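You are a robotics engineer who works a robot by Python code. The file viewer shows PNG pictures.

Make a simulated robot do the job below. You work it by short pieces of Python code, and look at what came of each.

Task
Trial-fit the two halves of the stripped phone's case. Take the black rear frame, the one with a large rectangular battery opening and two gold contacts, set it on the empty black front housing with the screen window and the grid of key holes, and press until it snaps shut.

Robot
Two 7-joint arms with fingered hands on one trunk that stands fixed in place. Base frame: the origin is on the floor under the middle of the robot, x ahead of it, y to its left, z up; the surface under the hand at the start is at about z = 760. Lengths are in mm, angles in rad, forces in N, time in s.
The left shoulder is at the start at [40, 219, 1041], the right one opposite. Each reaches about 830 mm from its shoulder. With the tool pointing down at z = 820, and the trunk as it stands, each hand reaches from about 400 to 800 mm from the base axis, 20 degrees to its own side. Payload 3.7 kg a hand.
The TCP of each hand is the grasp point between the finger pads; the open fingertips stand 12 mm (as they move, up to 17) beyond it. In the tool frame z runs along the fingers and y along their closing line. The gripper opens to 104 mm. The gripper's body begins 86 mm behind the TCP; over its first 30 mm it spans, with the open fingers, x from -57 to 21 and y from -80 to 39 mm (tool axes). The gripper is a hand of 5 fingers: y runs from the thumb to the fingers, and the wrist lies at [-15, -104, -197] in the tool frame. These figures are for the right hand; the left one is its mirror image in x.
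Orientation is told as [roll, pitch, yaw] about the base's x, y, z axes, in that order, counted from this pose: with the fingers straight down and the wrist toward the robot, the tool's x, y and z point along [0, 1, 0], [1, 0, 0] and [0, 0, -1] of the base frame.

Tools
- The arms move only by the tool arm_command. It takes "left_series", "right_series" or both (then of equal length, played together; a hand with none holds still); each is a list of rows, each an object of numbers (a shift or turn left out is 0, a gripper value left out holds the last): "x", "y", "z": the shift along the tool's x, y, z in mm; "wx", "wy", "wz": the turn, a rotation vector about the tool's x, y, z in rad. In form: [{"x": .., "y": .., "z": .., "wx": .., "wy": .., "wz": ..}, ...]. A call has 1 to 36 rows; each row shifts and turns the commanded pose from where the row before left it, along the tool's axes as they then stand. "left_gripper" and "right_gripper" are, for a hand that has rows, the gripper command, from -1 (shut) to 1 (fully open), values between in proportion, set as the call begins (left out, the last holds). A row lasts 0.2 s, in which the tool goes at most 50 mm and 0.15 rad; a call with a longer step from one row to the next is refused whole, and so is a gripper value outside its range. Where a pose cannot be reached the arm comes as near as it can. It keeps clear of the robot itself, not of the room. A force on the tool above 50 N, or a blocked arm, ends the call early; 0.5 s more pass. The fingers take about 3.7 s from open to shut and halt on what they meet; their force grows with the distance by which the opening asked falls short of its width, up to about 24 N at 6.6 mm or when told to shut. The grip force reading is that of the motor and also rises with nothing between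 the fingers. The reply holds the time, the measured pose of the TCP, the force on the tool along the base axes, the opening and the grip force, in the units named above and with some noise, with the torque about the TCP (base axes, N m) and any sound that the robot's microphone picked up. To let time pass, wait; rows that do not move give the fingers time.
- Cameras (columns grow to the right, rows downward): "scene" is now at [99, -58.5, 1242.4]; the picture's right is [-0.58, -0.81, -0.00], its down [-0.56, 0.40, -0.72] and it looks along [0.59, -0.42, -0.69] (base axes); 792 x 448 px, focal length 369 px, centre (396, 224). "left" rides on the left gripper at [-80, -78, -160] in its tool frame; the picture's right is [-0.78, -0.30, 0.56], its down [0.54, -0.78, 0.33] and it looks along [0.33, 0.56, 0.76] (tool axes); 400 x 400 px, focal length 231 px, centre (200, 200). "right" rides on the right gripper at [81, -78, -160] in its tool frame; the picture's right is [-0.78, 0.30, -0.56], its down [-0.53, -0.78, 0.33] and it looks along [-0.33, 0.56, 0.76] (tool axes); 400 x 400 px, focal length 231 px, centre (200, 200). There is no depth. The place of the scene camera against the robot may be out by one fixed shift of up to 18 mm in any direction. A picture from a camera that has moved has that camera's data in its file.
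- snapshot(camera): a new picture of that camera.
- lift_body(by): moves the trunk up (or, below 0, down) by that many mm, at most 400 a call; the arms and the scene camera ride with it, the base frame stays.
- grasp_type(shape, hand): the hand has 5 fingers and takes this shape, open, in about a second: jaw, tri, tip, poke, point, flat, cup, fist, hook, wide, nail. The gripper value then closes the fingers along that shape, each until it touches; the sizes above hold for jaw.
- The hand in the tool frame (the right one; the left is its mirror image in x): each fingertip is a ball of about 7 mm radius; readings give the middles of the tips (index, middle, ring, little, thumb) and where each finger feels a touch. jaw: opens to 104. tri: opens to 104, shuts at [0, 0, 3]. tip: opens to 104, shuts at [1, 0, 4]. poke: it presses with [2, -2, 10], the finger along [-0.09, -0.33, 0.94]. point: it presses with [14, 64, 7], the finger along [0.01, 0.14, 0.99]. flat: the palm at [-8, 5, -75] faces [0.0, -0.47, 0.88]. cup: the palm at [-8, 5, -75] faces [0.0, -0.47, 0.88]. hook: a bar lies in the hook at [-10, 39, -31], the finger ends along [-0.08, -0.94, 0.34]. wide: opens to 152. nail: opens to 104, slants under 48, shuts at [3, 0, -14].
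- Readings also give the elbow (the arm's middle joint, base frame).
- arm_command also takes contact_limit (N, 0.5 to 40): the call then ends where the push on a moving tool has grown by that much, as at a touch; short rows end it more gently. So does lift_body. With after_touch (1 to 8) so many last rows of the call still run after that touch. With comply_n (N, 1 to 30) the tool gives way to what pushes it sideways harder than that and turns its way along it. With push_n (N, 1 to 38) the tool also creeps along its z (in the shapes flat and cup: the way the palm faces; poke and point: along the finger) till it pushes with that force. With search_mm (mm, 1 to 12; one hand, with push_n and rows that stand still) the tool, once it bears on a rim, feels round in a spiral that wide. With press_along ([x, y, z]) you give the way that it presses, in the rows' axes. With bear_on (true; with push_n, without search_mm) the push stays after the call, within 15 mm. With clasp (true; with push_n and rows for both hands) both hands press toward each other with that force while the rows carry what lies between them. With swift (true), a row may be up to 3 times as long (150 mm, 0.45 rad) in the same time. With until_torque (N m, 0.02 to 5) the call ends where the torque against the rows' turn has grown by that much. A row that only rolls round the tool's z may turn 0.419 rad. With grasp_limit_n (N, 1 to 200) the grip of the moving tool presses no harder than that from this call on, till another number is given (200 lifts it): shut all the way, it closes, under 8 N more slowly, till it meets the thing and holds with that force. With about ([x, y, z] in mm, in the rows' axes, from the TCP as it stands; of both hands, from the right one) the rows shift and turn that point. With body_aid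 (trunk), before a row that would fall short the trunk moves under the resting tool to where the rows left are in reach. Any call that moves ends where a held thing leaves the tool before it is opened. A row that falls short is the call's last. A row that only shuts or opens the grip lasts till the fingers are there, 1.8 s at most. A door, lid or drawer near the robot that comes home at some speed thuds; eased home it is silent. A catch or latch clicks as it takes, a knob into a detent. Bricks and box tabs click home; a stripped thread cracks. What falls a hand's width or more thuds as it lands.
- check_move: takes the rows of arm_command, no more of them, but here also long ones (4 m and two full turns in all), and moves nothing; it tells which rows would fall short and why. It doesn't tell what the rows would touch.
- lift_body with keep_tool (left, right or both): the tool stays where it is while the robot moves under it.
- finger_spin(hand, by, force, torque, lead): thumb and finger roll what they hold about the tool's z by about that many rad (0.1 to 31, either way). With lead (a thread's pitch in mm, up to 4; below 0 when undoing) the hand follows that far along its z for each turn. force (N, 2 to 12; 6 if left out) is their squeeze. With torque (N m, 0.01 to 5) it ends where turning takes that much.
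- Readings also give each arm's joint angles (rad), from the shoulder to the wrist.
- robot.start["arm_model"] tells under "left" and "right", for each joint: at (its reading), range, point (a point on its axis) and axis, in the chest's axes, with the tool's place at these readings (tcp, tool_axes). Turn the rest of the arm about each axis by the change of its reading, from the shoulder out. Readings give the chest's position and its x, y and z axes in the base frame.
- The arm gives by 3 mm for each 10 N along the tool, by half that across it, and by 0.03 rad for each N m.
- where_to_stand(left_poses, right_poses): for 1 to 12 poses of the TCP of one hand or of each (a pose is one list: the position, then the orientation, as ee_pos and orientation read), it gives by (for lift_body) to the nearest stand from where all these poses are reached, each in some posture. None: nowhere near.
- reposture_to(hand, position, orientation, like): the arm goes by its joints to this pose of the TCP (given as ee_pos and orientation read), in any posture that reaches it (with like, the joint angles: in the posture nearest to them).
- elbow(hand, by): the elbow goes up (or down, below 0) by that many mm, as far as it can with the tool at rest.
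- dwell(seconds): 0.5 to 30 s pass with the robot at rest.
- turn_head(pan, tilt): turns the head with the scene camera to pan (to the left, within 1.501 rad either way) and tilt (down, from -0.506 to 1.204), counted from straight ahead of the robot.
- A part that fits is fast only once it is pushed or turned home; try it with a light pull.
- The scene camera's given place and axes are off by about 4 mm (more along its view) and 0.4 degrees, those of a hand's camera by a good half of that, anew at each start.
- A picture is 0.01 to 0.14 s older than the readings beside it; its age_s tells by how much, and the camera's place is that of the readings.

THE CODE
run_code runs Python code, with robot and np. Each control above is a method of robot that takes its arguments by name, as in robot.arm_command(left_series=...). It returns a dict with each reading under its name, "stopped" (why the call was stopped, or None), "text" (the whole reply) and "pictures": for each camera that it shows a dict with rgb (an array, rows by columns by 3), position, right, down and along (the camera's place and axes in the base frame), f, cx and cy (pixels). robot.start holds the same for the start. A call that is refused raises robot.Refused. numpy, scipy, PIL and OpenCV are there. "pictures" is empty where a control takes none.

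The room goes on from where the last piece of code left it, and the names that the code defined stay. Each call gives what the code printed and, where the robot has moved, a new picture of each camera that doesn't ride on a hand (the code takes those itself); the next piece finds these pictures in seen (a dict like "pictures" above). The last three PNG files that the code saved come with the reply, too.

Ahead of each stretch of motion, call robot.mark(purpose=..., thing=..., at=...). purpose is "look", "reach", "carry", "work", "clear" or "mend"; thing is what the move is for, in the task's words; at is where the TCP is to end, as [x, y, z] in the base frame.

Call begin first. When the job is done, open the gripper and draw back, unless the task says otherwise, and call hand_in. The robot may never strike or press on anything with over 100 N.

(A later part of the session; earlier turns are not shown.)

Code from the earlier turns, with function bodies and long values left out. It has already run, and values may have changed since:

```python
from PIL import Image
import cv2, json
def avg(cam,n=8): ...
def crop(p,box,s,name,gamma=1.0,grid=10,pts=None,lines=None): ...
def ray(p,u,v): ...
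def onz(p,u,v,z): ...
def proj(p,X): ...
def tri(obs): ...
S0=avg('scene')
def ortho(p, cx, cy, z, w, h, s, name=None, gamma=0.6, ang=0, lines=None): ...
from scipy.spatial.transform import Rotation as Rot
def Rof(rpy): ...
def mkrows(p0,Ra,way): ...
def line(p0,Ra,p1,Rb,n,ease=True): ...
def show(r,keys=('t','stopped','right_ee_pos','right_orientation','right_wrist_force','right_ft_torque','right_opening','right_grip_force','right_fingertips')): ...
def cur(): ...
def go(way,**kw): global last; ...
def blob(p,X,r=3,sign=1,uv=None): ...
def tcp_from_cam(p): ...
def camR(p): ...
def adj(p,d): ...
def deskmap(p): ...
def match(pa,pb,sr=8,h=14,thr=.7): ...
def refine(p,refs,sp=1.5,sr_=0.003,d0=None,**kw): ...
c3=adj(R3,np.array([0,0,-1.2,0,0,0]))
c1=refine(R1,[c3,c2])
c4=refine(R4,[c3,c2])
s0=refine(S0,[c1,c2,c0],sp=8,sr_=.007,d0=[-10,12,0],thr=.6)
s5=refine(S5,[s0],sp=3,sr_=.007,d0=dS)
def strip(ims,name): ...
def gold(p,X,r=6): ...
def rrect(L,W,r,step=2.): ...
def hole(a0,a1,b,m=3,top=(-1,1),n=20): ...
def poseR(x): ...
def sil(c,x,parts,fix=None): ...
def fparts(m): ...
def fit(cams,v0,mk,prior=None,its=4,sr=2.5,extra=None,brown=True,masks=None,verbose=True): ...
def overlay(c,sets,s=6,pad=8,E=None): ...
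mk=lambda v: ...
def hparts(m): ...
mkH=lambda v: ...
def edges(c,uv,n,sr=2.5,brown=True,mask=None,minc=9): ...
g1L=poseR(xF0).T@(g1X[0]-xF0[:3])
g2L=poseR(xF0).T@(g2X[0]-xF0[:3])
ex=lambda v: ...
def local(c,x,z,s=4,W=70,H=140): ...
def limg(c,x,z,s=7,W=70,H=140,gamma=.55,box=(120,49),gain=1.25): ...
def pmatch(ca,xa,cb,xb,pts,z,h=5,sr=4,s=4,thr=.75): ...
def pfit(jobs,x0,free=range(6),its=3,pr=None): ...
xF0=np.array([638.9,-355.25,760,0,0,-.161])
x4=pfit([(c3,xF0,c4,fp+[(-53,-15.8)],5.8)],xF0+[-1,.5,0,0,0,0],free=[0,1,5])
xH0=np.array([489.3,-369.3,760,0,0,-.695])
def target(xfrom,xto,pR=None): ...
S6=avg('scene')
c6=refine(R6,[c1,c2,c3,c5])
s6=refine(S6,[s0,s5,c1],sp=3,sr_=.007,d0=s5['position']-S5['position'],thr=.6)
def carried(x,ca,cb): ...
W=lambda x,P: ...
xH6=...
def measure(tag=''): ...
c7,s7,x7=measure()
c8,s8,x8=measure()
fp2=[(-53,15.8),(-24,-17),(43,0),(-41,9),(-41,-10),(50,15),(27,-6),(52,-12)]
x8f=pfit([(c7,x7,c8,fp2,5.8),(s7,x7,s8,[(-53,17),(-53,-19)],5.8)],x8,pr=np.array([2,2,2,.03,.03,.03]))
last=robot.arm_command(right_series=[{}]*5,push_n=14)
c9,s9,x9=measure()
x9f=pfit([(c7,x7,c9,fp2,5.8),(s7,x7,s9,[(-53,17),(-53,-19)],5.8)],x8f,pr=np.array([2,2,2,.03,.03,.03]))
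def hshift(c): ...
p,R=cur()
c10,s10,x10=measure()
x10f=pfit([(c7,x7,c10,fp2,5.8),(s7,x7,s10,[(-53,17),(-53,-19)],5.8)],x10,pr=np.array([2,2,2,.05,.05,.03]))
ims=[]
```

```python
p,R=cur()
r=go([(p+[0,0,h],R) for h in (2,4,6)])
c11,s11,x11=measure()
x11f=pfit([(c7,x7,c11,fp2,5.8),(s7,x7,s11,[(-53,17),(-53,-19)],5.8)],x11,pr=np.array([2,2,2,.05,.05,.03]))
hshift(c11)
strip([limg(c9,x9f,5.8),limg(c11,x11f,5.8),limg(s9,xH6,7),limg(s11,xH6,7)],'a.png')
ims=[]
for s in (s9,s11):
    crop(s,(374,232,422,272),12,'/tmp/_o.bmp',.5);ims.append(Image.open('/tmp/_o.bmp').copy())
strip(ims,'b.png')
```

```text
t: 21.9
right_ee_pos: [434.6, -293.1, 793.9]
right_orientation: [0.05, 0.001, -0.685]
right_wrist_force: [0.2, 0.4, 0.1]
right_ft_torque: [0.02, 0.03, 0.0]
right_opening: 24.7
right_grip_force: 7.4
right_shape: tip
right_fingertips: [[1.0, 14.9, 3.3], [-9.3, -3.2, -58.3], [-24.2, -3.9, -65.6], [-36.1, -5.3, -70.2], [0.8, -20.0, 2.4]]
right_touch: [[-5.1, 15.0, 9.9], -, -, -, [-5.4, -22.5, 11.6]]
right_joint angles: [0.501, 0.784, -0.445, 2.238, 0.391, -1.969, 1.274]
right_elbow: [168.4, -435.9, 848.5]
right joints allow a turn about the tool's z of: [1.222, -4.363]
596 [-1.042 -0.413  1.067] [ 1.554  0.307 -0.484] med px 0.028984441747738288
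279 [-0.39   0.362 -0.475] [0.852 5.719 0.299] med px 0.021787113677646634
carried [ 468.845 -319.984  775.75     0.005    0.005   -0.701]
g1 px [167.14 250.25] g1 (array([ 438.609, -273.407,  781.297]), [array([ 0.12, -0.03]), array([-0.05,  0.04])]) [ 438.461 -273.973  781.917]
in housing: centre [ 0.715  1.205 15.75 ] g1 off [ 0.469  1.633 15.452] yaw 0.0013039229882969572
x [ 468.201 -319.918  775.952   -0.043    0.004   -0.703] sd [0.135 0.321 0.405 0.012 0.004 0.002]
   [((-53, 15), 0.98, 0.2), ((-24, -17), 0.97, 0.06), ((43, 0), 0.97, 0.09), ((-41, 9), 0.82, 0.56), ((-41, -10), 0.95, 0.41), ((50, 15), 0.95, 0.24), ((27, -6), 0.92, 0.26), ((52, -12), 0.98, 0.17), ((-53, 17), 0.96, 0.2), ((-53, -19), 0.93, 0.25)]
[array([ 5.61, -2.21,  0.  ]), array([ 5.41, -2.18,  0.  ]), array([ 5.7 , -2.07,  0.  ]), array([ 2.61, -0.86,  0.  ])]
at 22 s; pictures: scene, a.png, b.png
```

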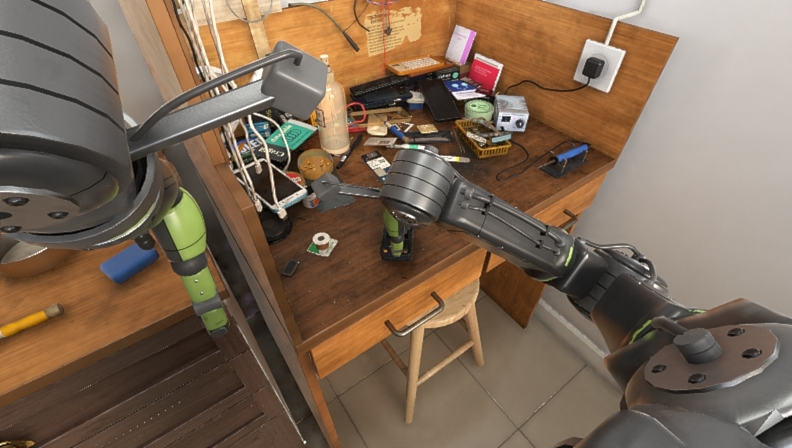

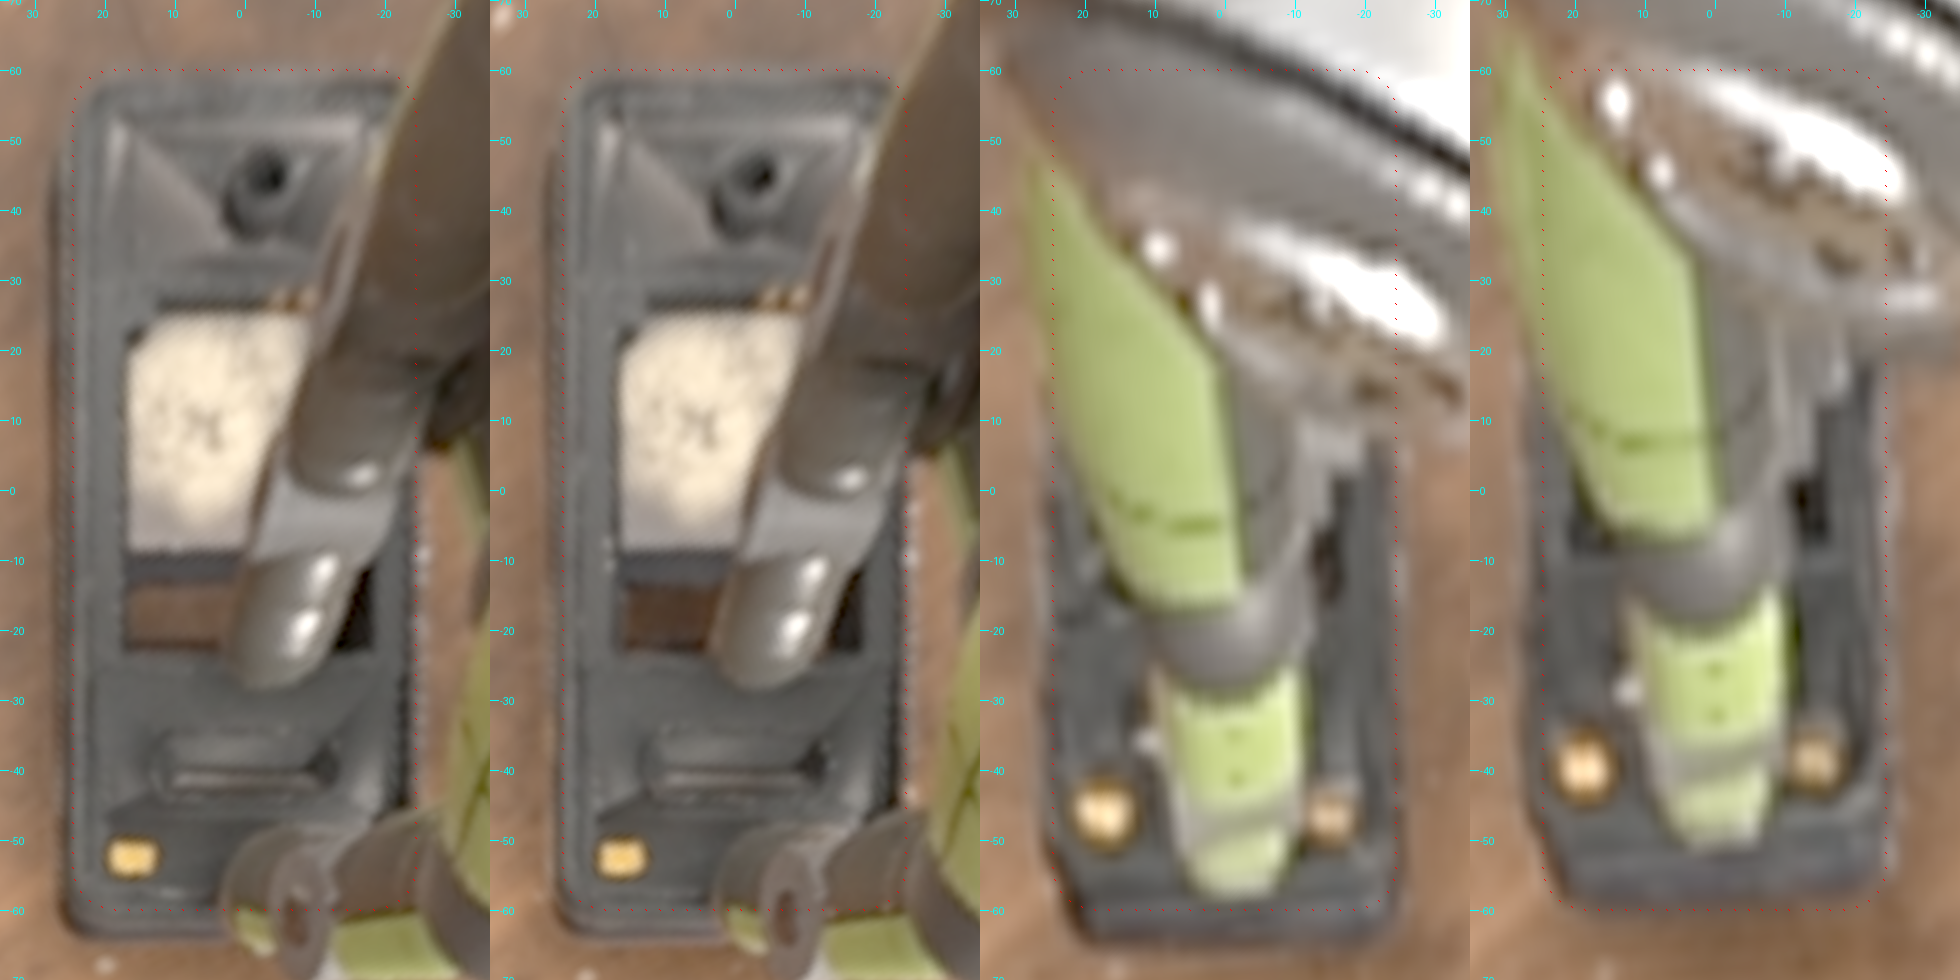

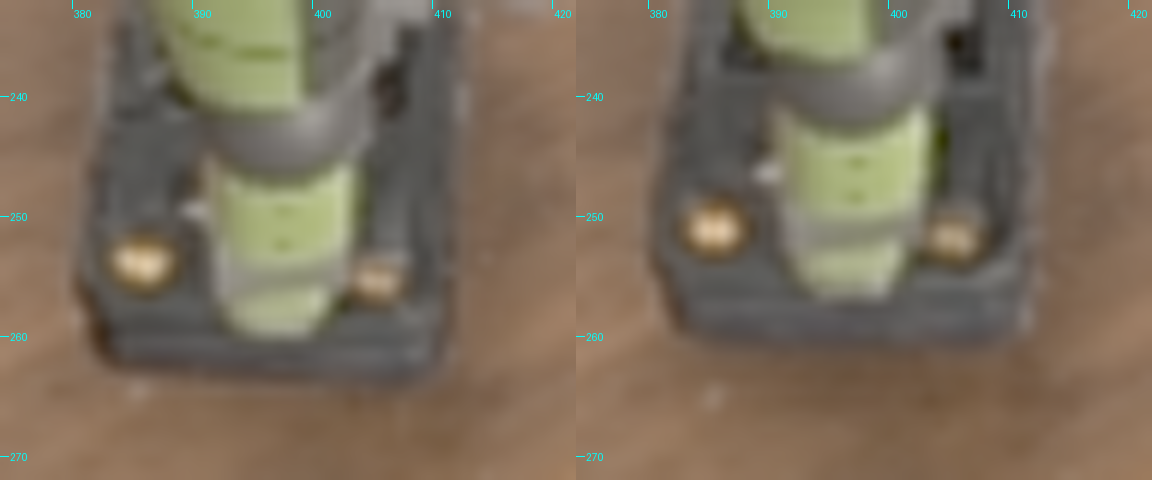

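```python
p,R=cur()
robot.mark(purpose='carry',thing='black rear frame snapped on the front housing',at=[float(round(v,1)) for v in p-[0,0,8]])
r=go([(p-[0,0,h],R) for h in (2,4,5.5,6.5,7.2,7.9,8.6,9.3,10)],contact_limit=2.5)
c12,s12,x12=measure();hshift(c12)
def lens(c,x,z):
    a=cv2.GaussianBlur(local(c,x,z,8).mean(-1),(0,0),8);i0,j0=int((70-45.5)*8),int((35+3.3)*8)
    w=a[i0-24:i0+24,j0-24:j0+24];i,j=np.unravel_index(w.argmin(),w.shape)
    return np.array([70-(i0-24+i+.5)/8,35-(j0-24+j+.5)/8])
for nm,c,x,z in (('desk',c3,xF0,5.85),('desk',c4,x4,5.85),('pressed',c9,xH6,14.1),('now',c12,xH6,14.1)):
    g=poseR(x).T@(onz(c,*gold(c,W(x,[-52.8,15.8,z]),5),760+z)-x[:3]);l=lens(c,x,z);print(nm,g,l,np.linalg.norm(l-g[:2]))
strip([limg(c3,xF0,5.85),limg(c9,xH6,14.1),limg(c12,xH6,14.1)],'a.png')
p,R=cur()
for q,yaw in (([470,-370,880],-.45),([480,-385,880],-.4),([470,-390,900],-.3)):
    print(q,robot.check_move(right_series=mkrows(p,R,[(p+[0,0,10],R)]+line(p+[0,0,10],R,q,Rof([0,-.15,yaw]),6)))['text'].split('\n')[0])
```

```text
t: 24.3
right_ee_pos: [433.9, -294.9, 785.7]
right_orientation: [0.05, -0.001, -0.684]
right_wrist_force: [0.7, 0.1, 2.0]
right_ft_torque: [-0.01, 0.0, 0.01]
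right_opening: 25.0
right_grip_force: 6.8
right_shape: tip
right_fingertips: [[1.0, 14.9, 3.3], [-9.3, -3.2, -58.3], [-24.2, -3.9, -65.6], [-36.1, -5.3, -70.2], [0.8, -20.0, 2.4]]
right_touch: [[-3.0, 15.0, 10.6], -, -, -, [-4.5, -21.7, 11.7]]
right_joint angles: [0.475, 0.789, -0.449, 2.238, 0.375, -1.948, 1.281]
right_elbow: [162.6, -438.2, 844.0]
right joints allow a turn about the tool's z of: [1.222, -4.363]
stopped in row 9 (right hand): the force on the tool changed by as much as was asked; the commanded pose now lies on the row's line, as far along as the tool got
602 [-1.644 -0.661  0.48 ] [ 2.808  0.622 -0.186] med px 0.031930516144058174
244 [-0.547  0.705 -0.979] [ 0.192  5.044 -0.037] med px 0.022710961240136385
carried [ 467.408 -320.406  767.905    0.005    0.003   -0.701]
g1 px [167.71 250.04] g1 (array([ 437.202, -274.048,  773.797]), [array([ 0.01, -0.  ]), array([-0.,  0.])]) [ 437.035 -274.38   774.013]
in housing: centre [-0.11  -0.045  7.905] g1 off [-0.191  0.234  7.953] yaw 0.000975936817892431
[array([-0.49,  0.03,  0.  ]), array([-0.46, -0.01,  0.  ]), array([-0.49,  0.07,  0.  ]), array([-0.28,  1.  ,  0.  ])]
desk [-52.699  15.892   5.85 ] [45.188 -3.812] 99.85000972415384
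desk [-52.707  16.003   5.85 ] [45.438 -4.062] 100.17504429467924
pressed [-52.476  16.611  14.1  ] [45.062 -3.688] 99.62838872249343
now [-53.226  15.951  14.1  ] [44.312 -4.188] 99.5961504607542
[470, -370, 880] every row is in reach
[480, -385, 880] every row is in reach
[470, -390, 900] every row is in reach
at 24 s; pictures: scene, a.png
```

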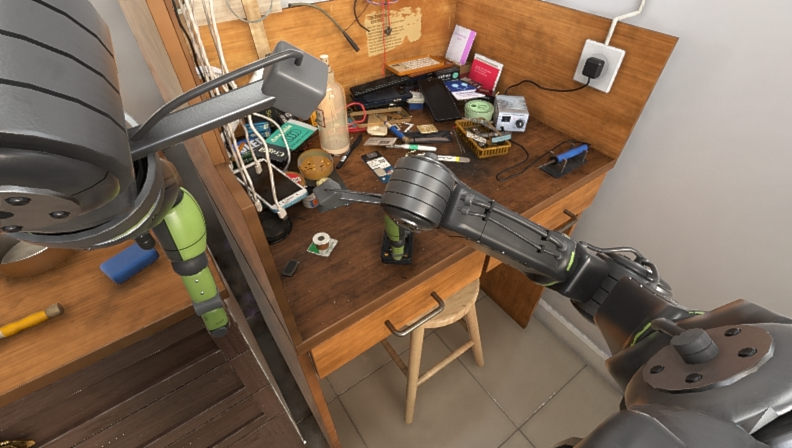

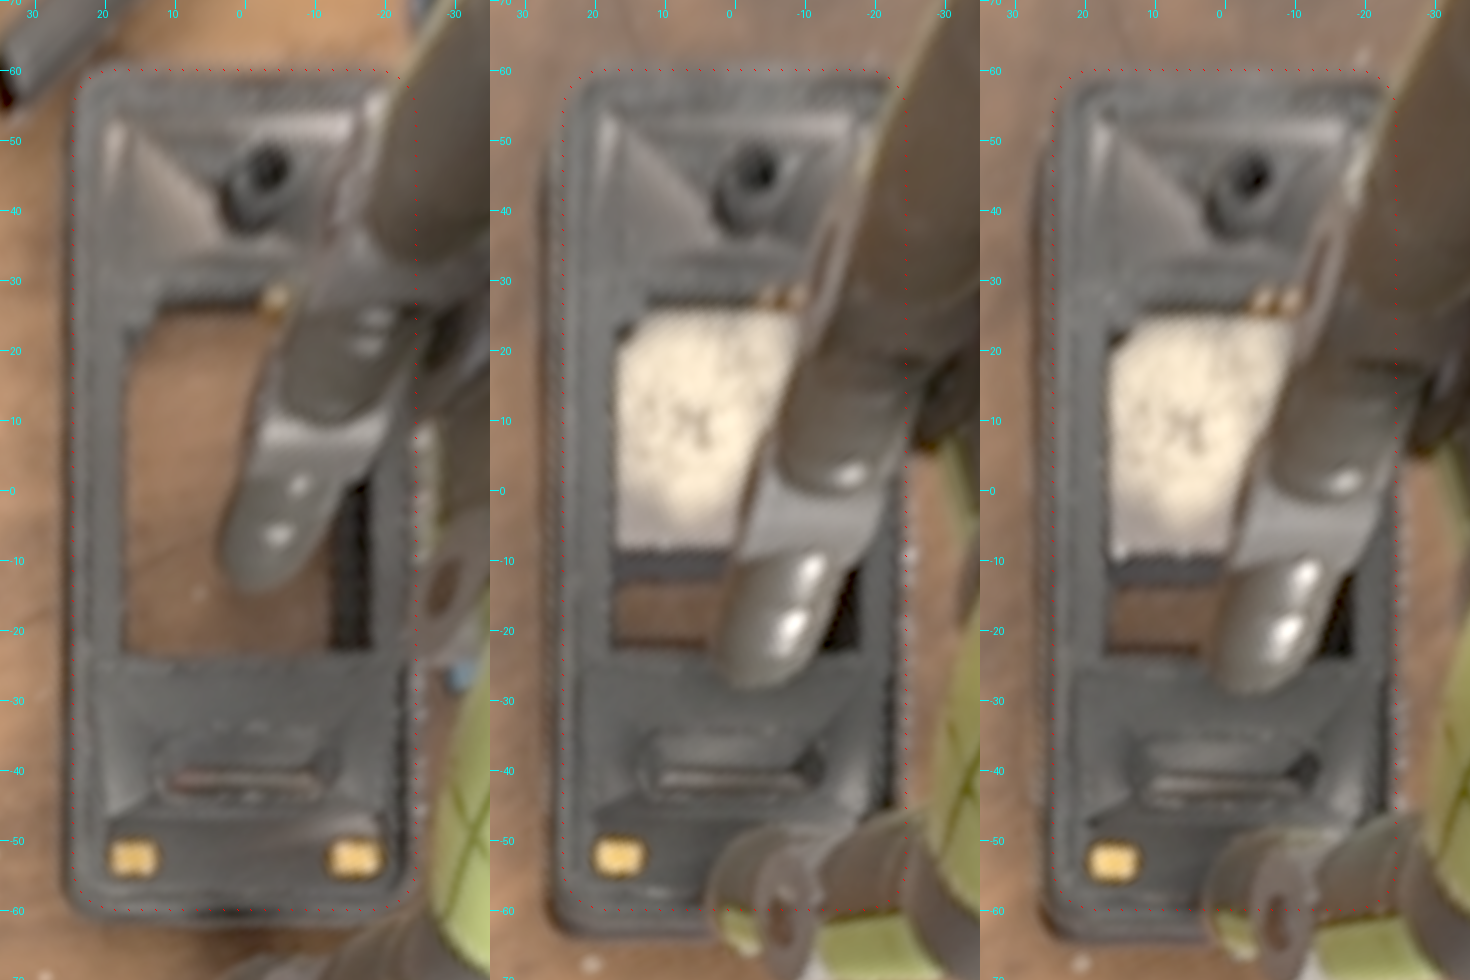

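```python
p,R=cur();q=np.array([480,-400,895.])
robot.mark(purpose='clear',thing='black rear frame',at=q.tolist())
way=[(p,R)]*4+[(p+[0,0,4],R),(p+[1,-1,13],R)]
Rq=Rof([0,-.1,-.3]);w=Rot.from_matrix(R.T@Rq).as_rotvec();a=p+[1,-1,13];b=a+[8,-10,55]
for s in (.14,.32,.52,.72,.88,.97,1): way.append(((1-s)**2*a+2*s*(1-s)*b+s*s*q,R@Rot.from_rotvec(w*s).as_matrix()))
r=go(way,right_gripper=1)
R13=avg('right');S13=avg('scene')
c13=refine(R13,[c1,c6]);s13=refine(S13,[s0,s6],sp=3,sr_=.007,d0=s6['position']-S6['position'])
for gl in (g1L,g2L):
    g=tri([(c,*gold(c,W(xH6,gl+[0,0,8]),4)) for c in (c13,s13)]);print(poseR(xH6).T@(g[0]-xH6[:3])-gl,g[1])
strip([limg(c13,xH6,13.9),limg(s13,xH6,13.9),limg(s0,xF0,5.85)],'a.png')
ims=[]
for s in (S0,S13):
    crop(s,(260,90,480,290),4,'/tmp/_o.bmp',.75,0);ims.append(Image.open('/tmp/_o.bmp').copy())
strip(ims,'b.png')
crop(R13,(0,0,400,400),2,'c.png',.7,0)
```

```text
t: 28.7
right_ee_pos: [482.3, -399.2, 893.8]
right_orientation: [-0.001, -0.101, -0.302]
right_wrist_force: [-0.6, -0.4, -0.1]
right_ft_torque: [-0.01, 0.04, -0.03]
right_opening: 96.1
right_grip_force: 0.1
right_shape: tip
right_fingertips: [[-0.3, 57.7, 2.9], [-8.5, -4.1, -47.2], [-25.1, -7.1, -55.5], [-37.4, -8.0, -62.2], [0.8, -59.9, 0.7]]
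right_joint angles: [0.6, 1.108, -0.215, 2.035, 0.822, -1.592, 0.738]
right_elbow: [137.0, -503.2, 932.2]
right joints allow a turn about the tool's z of: [2.269, -3.491]
435 [ 0.274  0.102 -2.699] [-0.308  0.088 -0.384] med px 0.03885966656989126
312 [-1.239  0.227 -1.396] [1.109 3.596 0.383] med px 0.029535610024822745
[-0.025  0.099  7.801] [array([-0.11, -0.12]), array([0.08, 0.01])]
[-1.011  0.166  8.374] [array([-0., -0.]), array([0., 0.])]
at 39 s; pictures: scene, a.png, b.png, c.png
```

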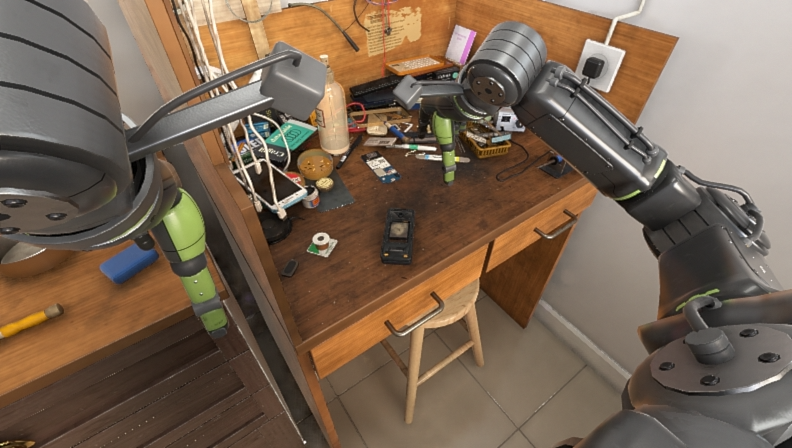

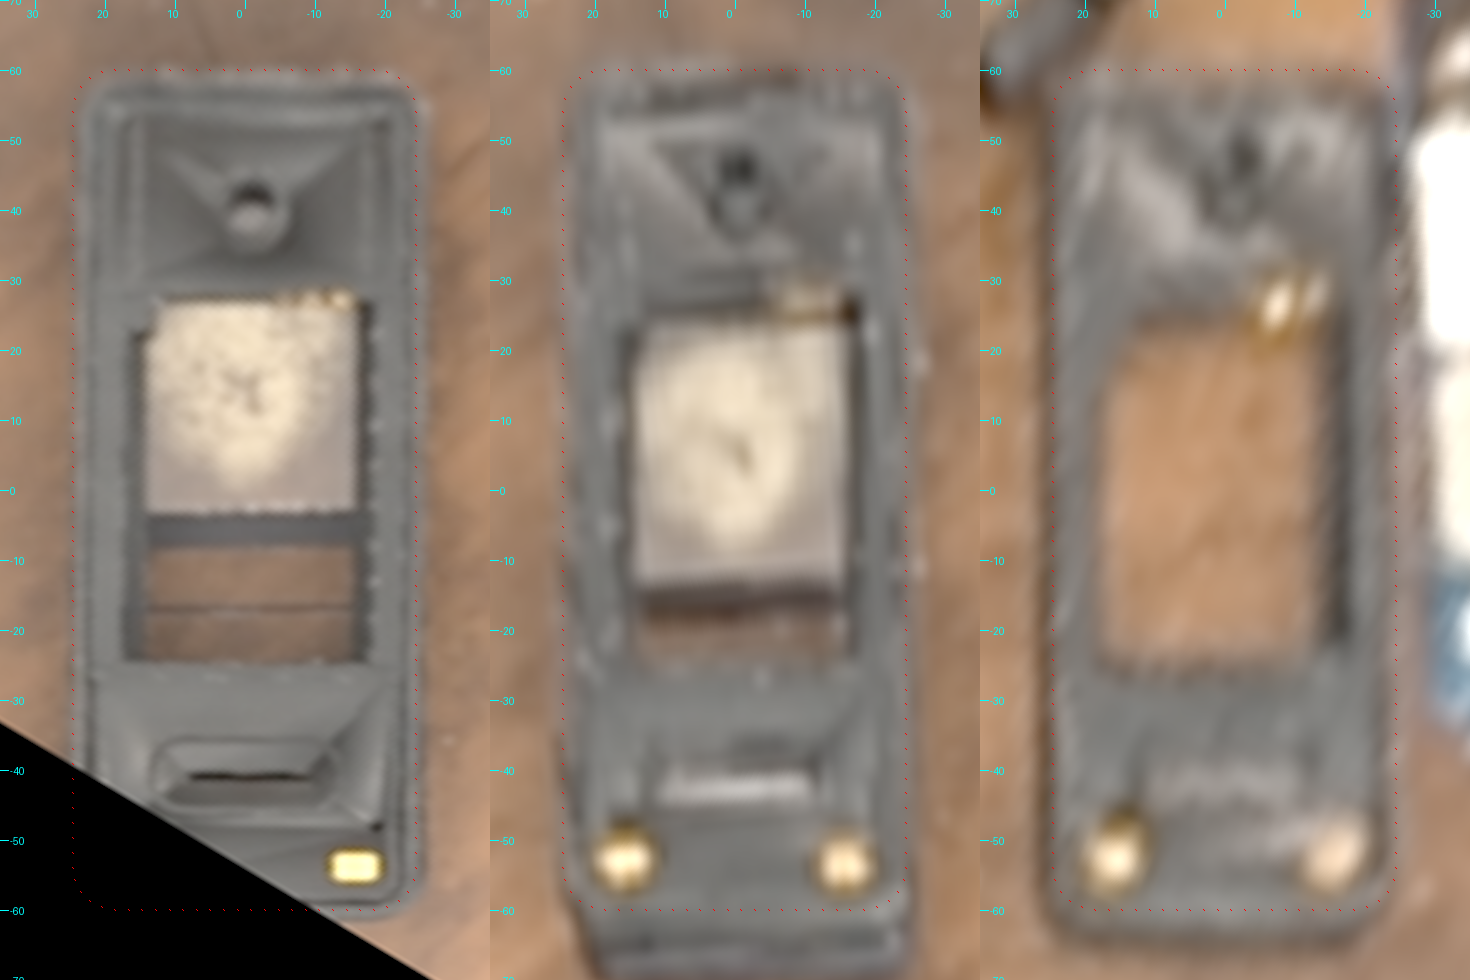

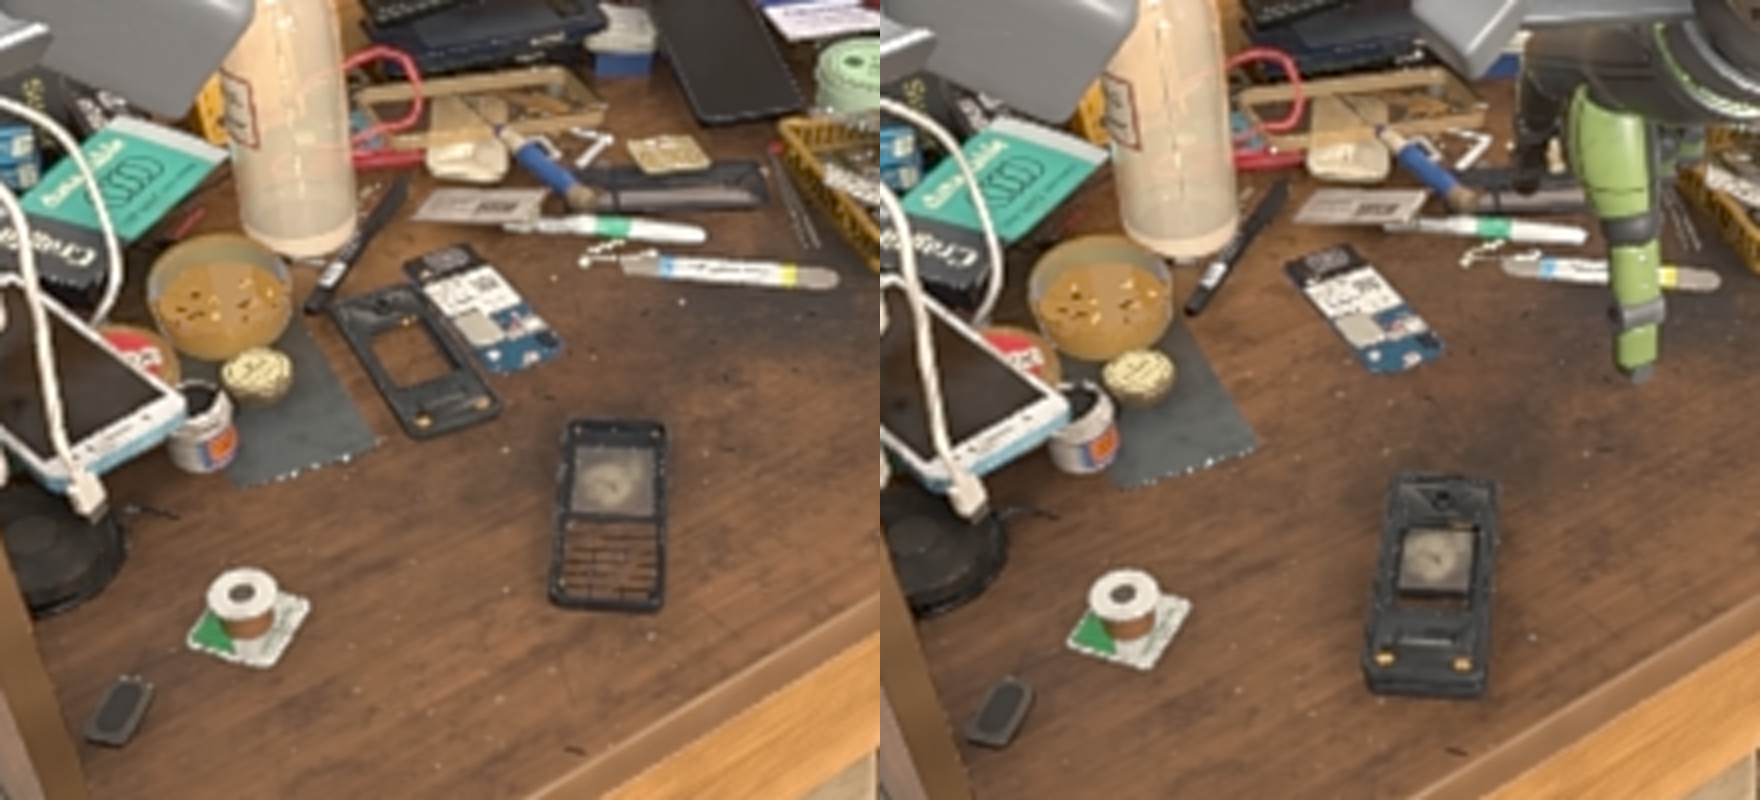

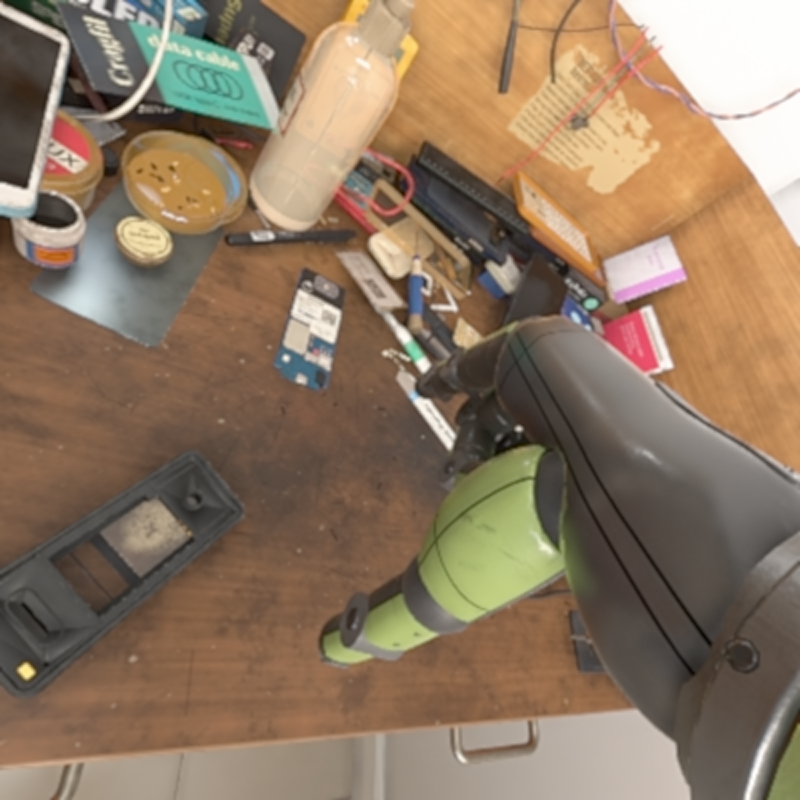

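Request:
hand_in()

```text
Handed in.
```

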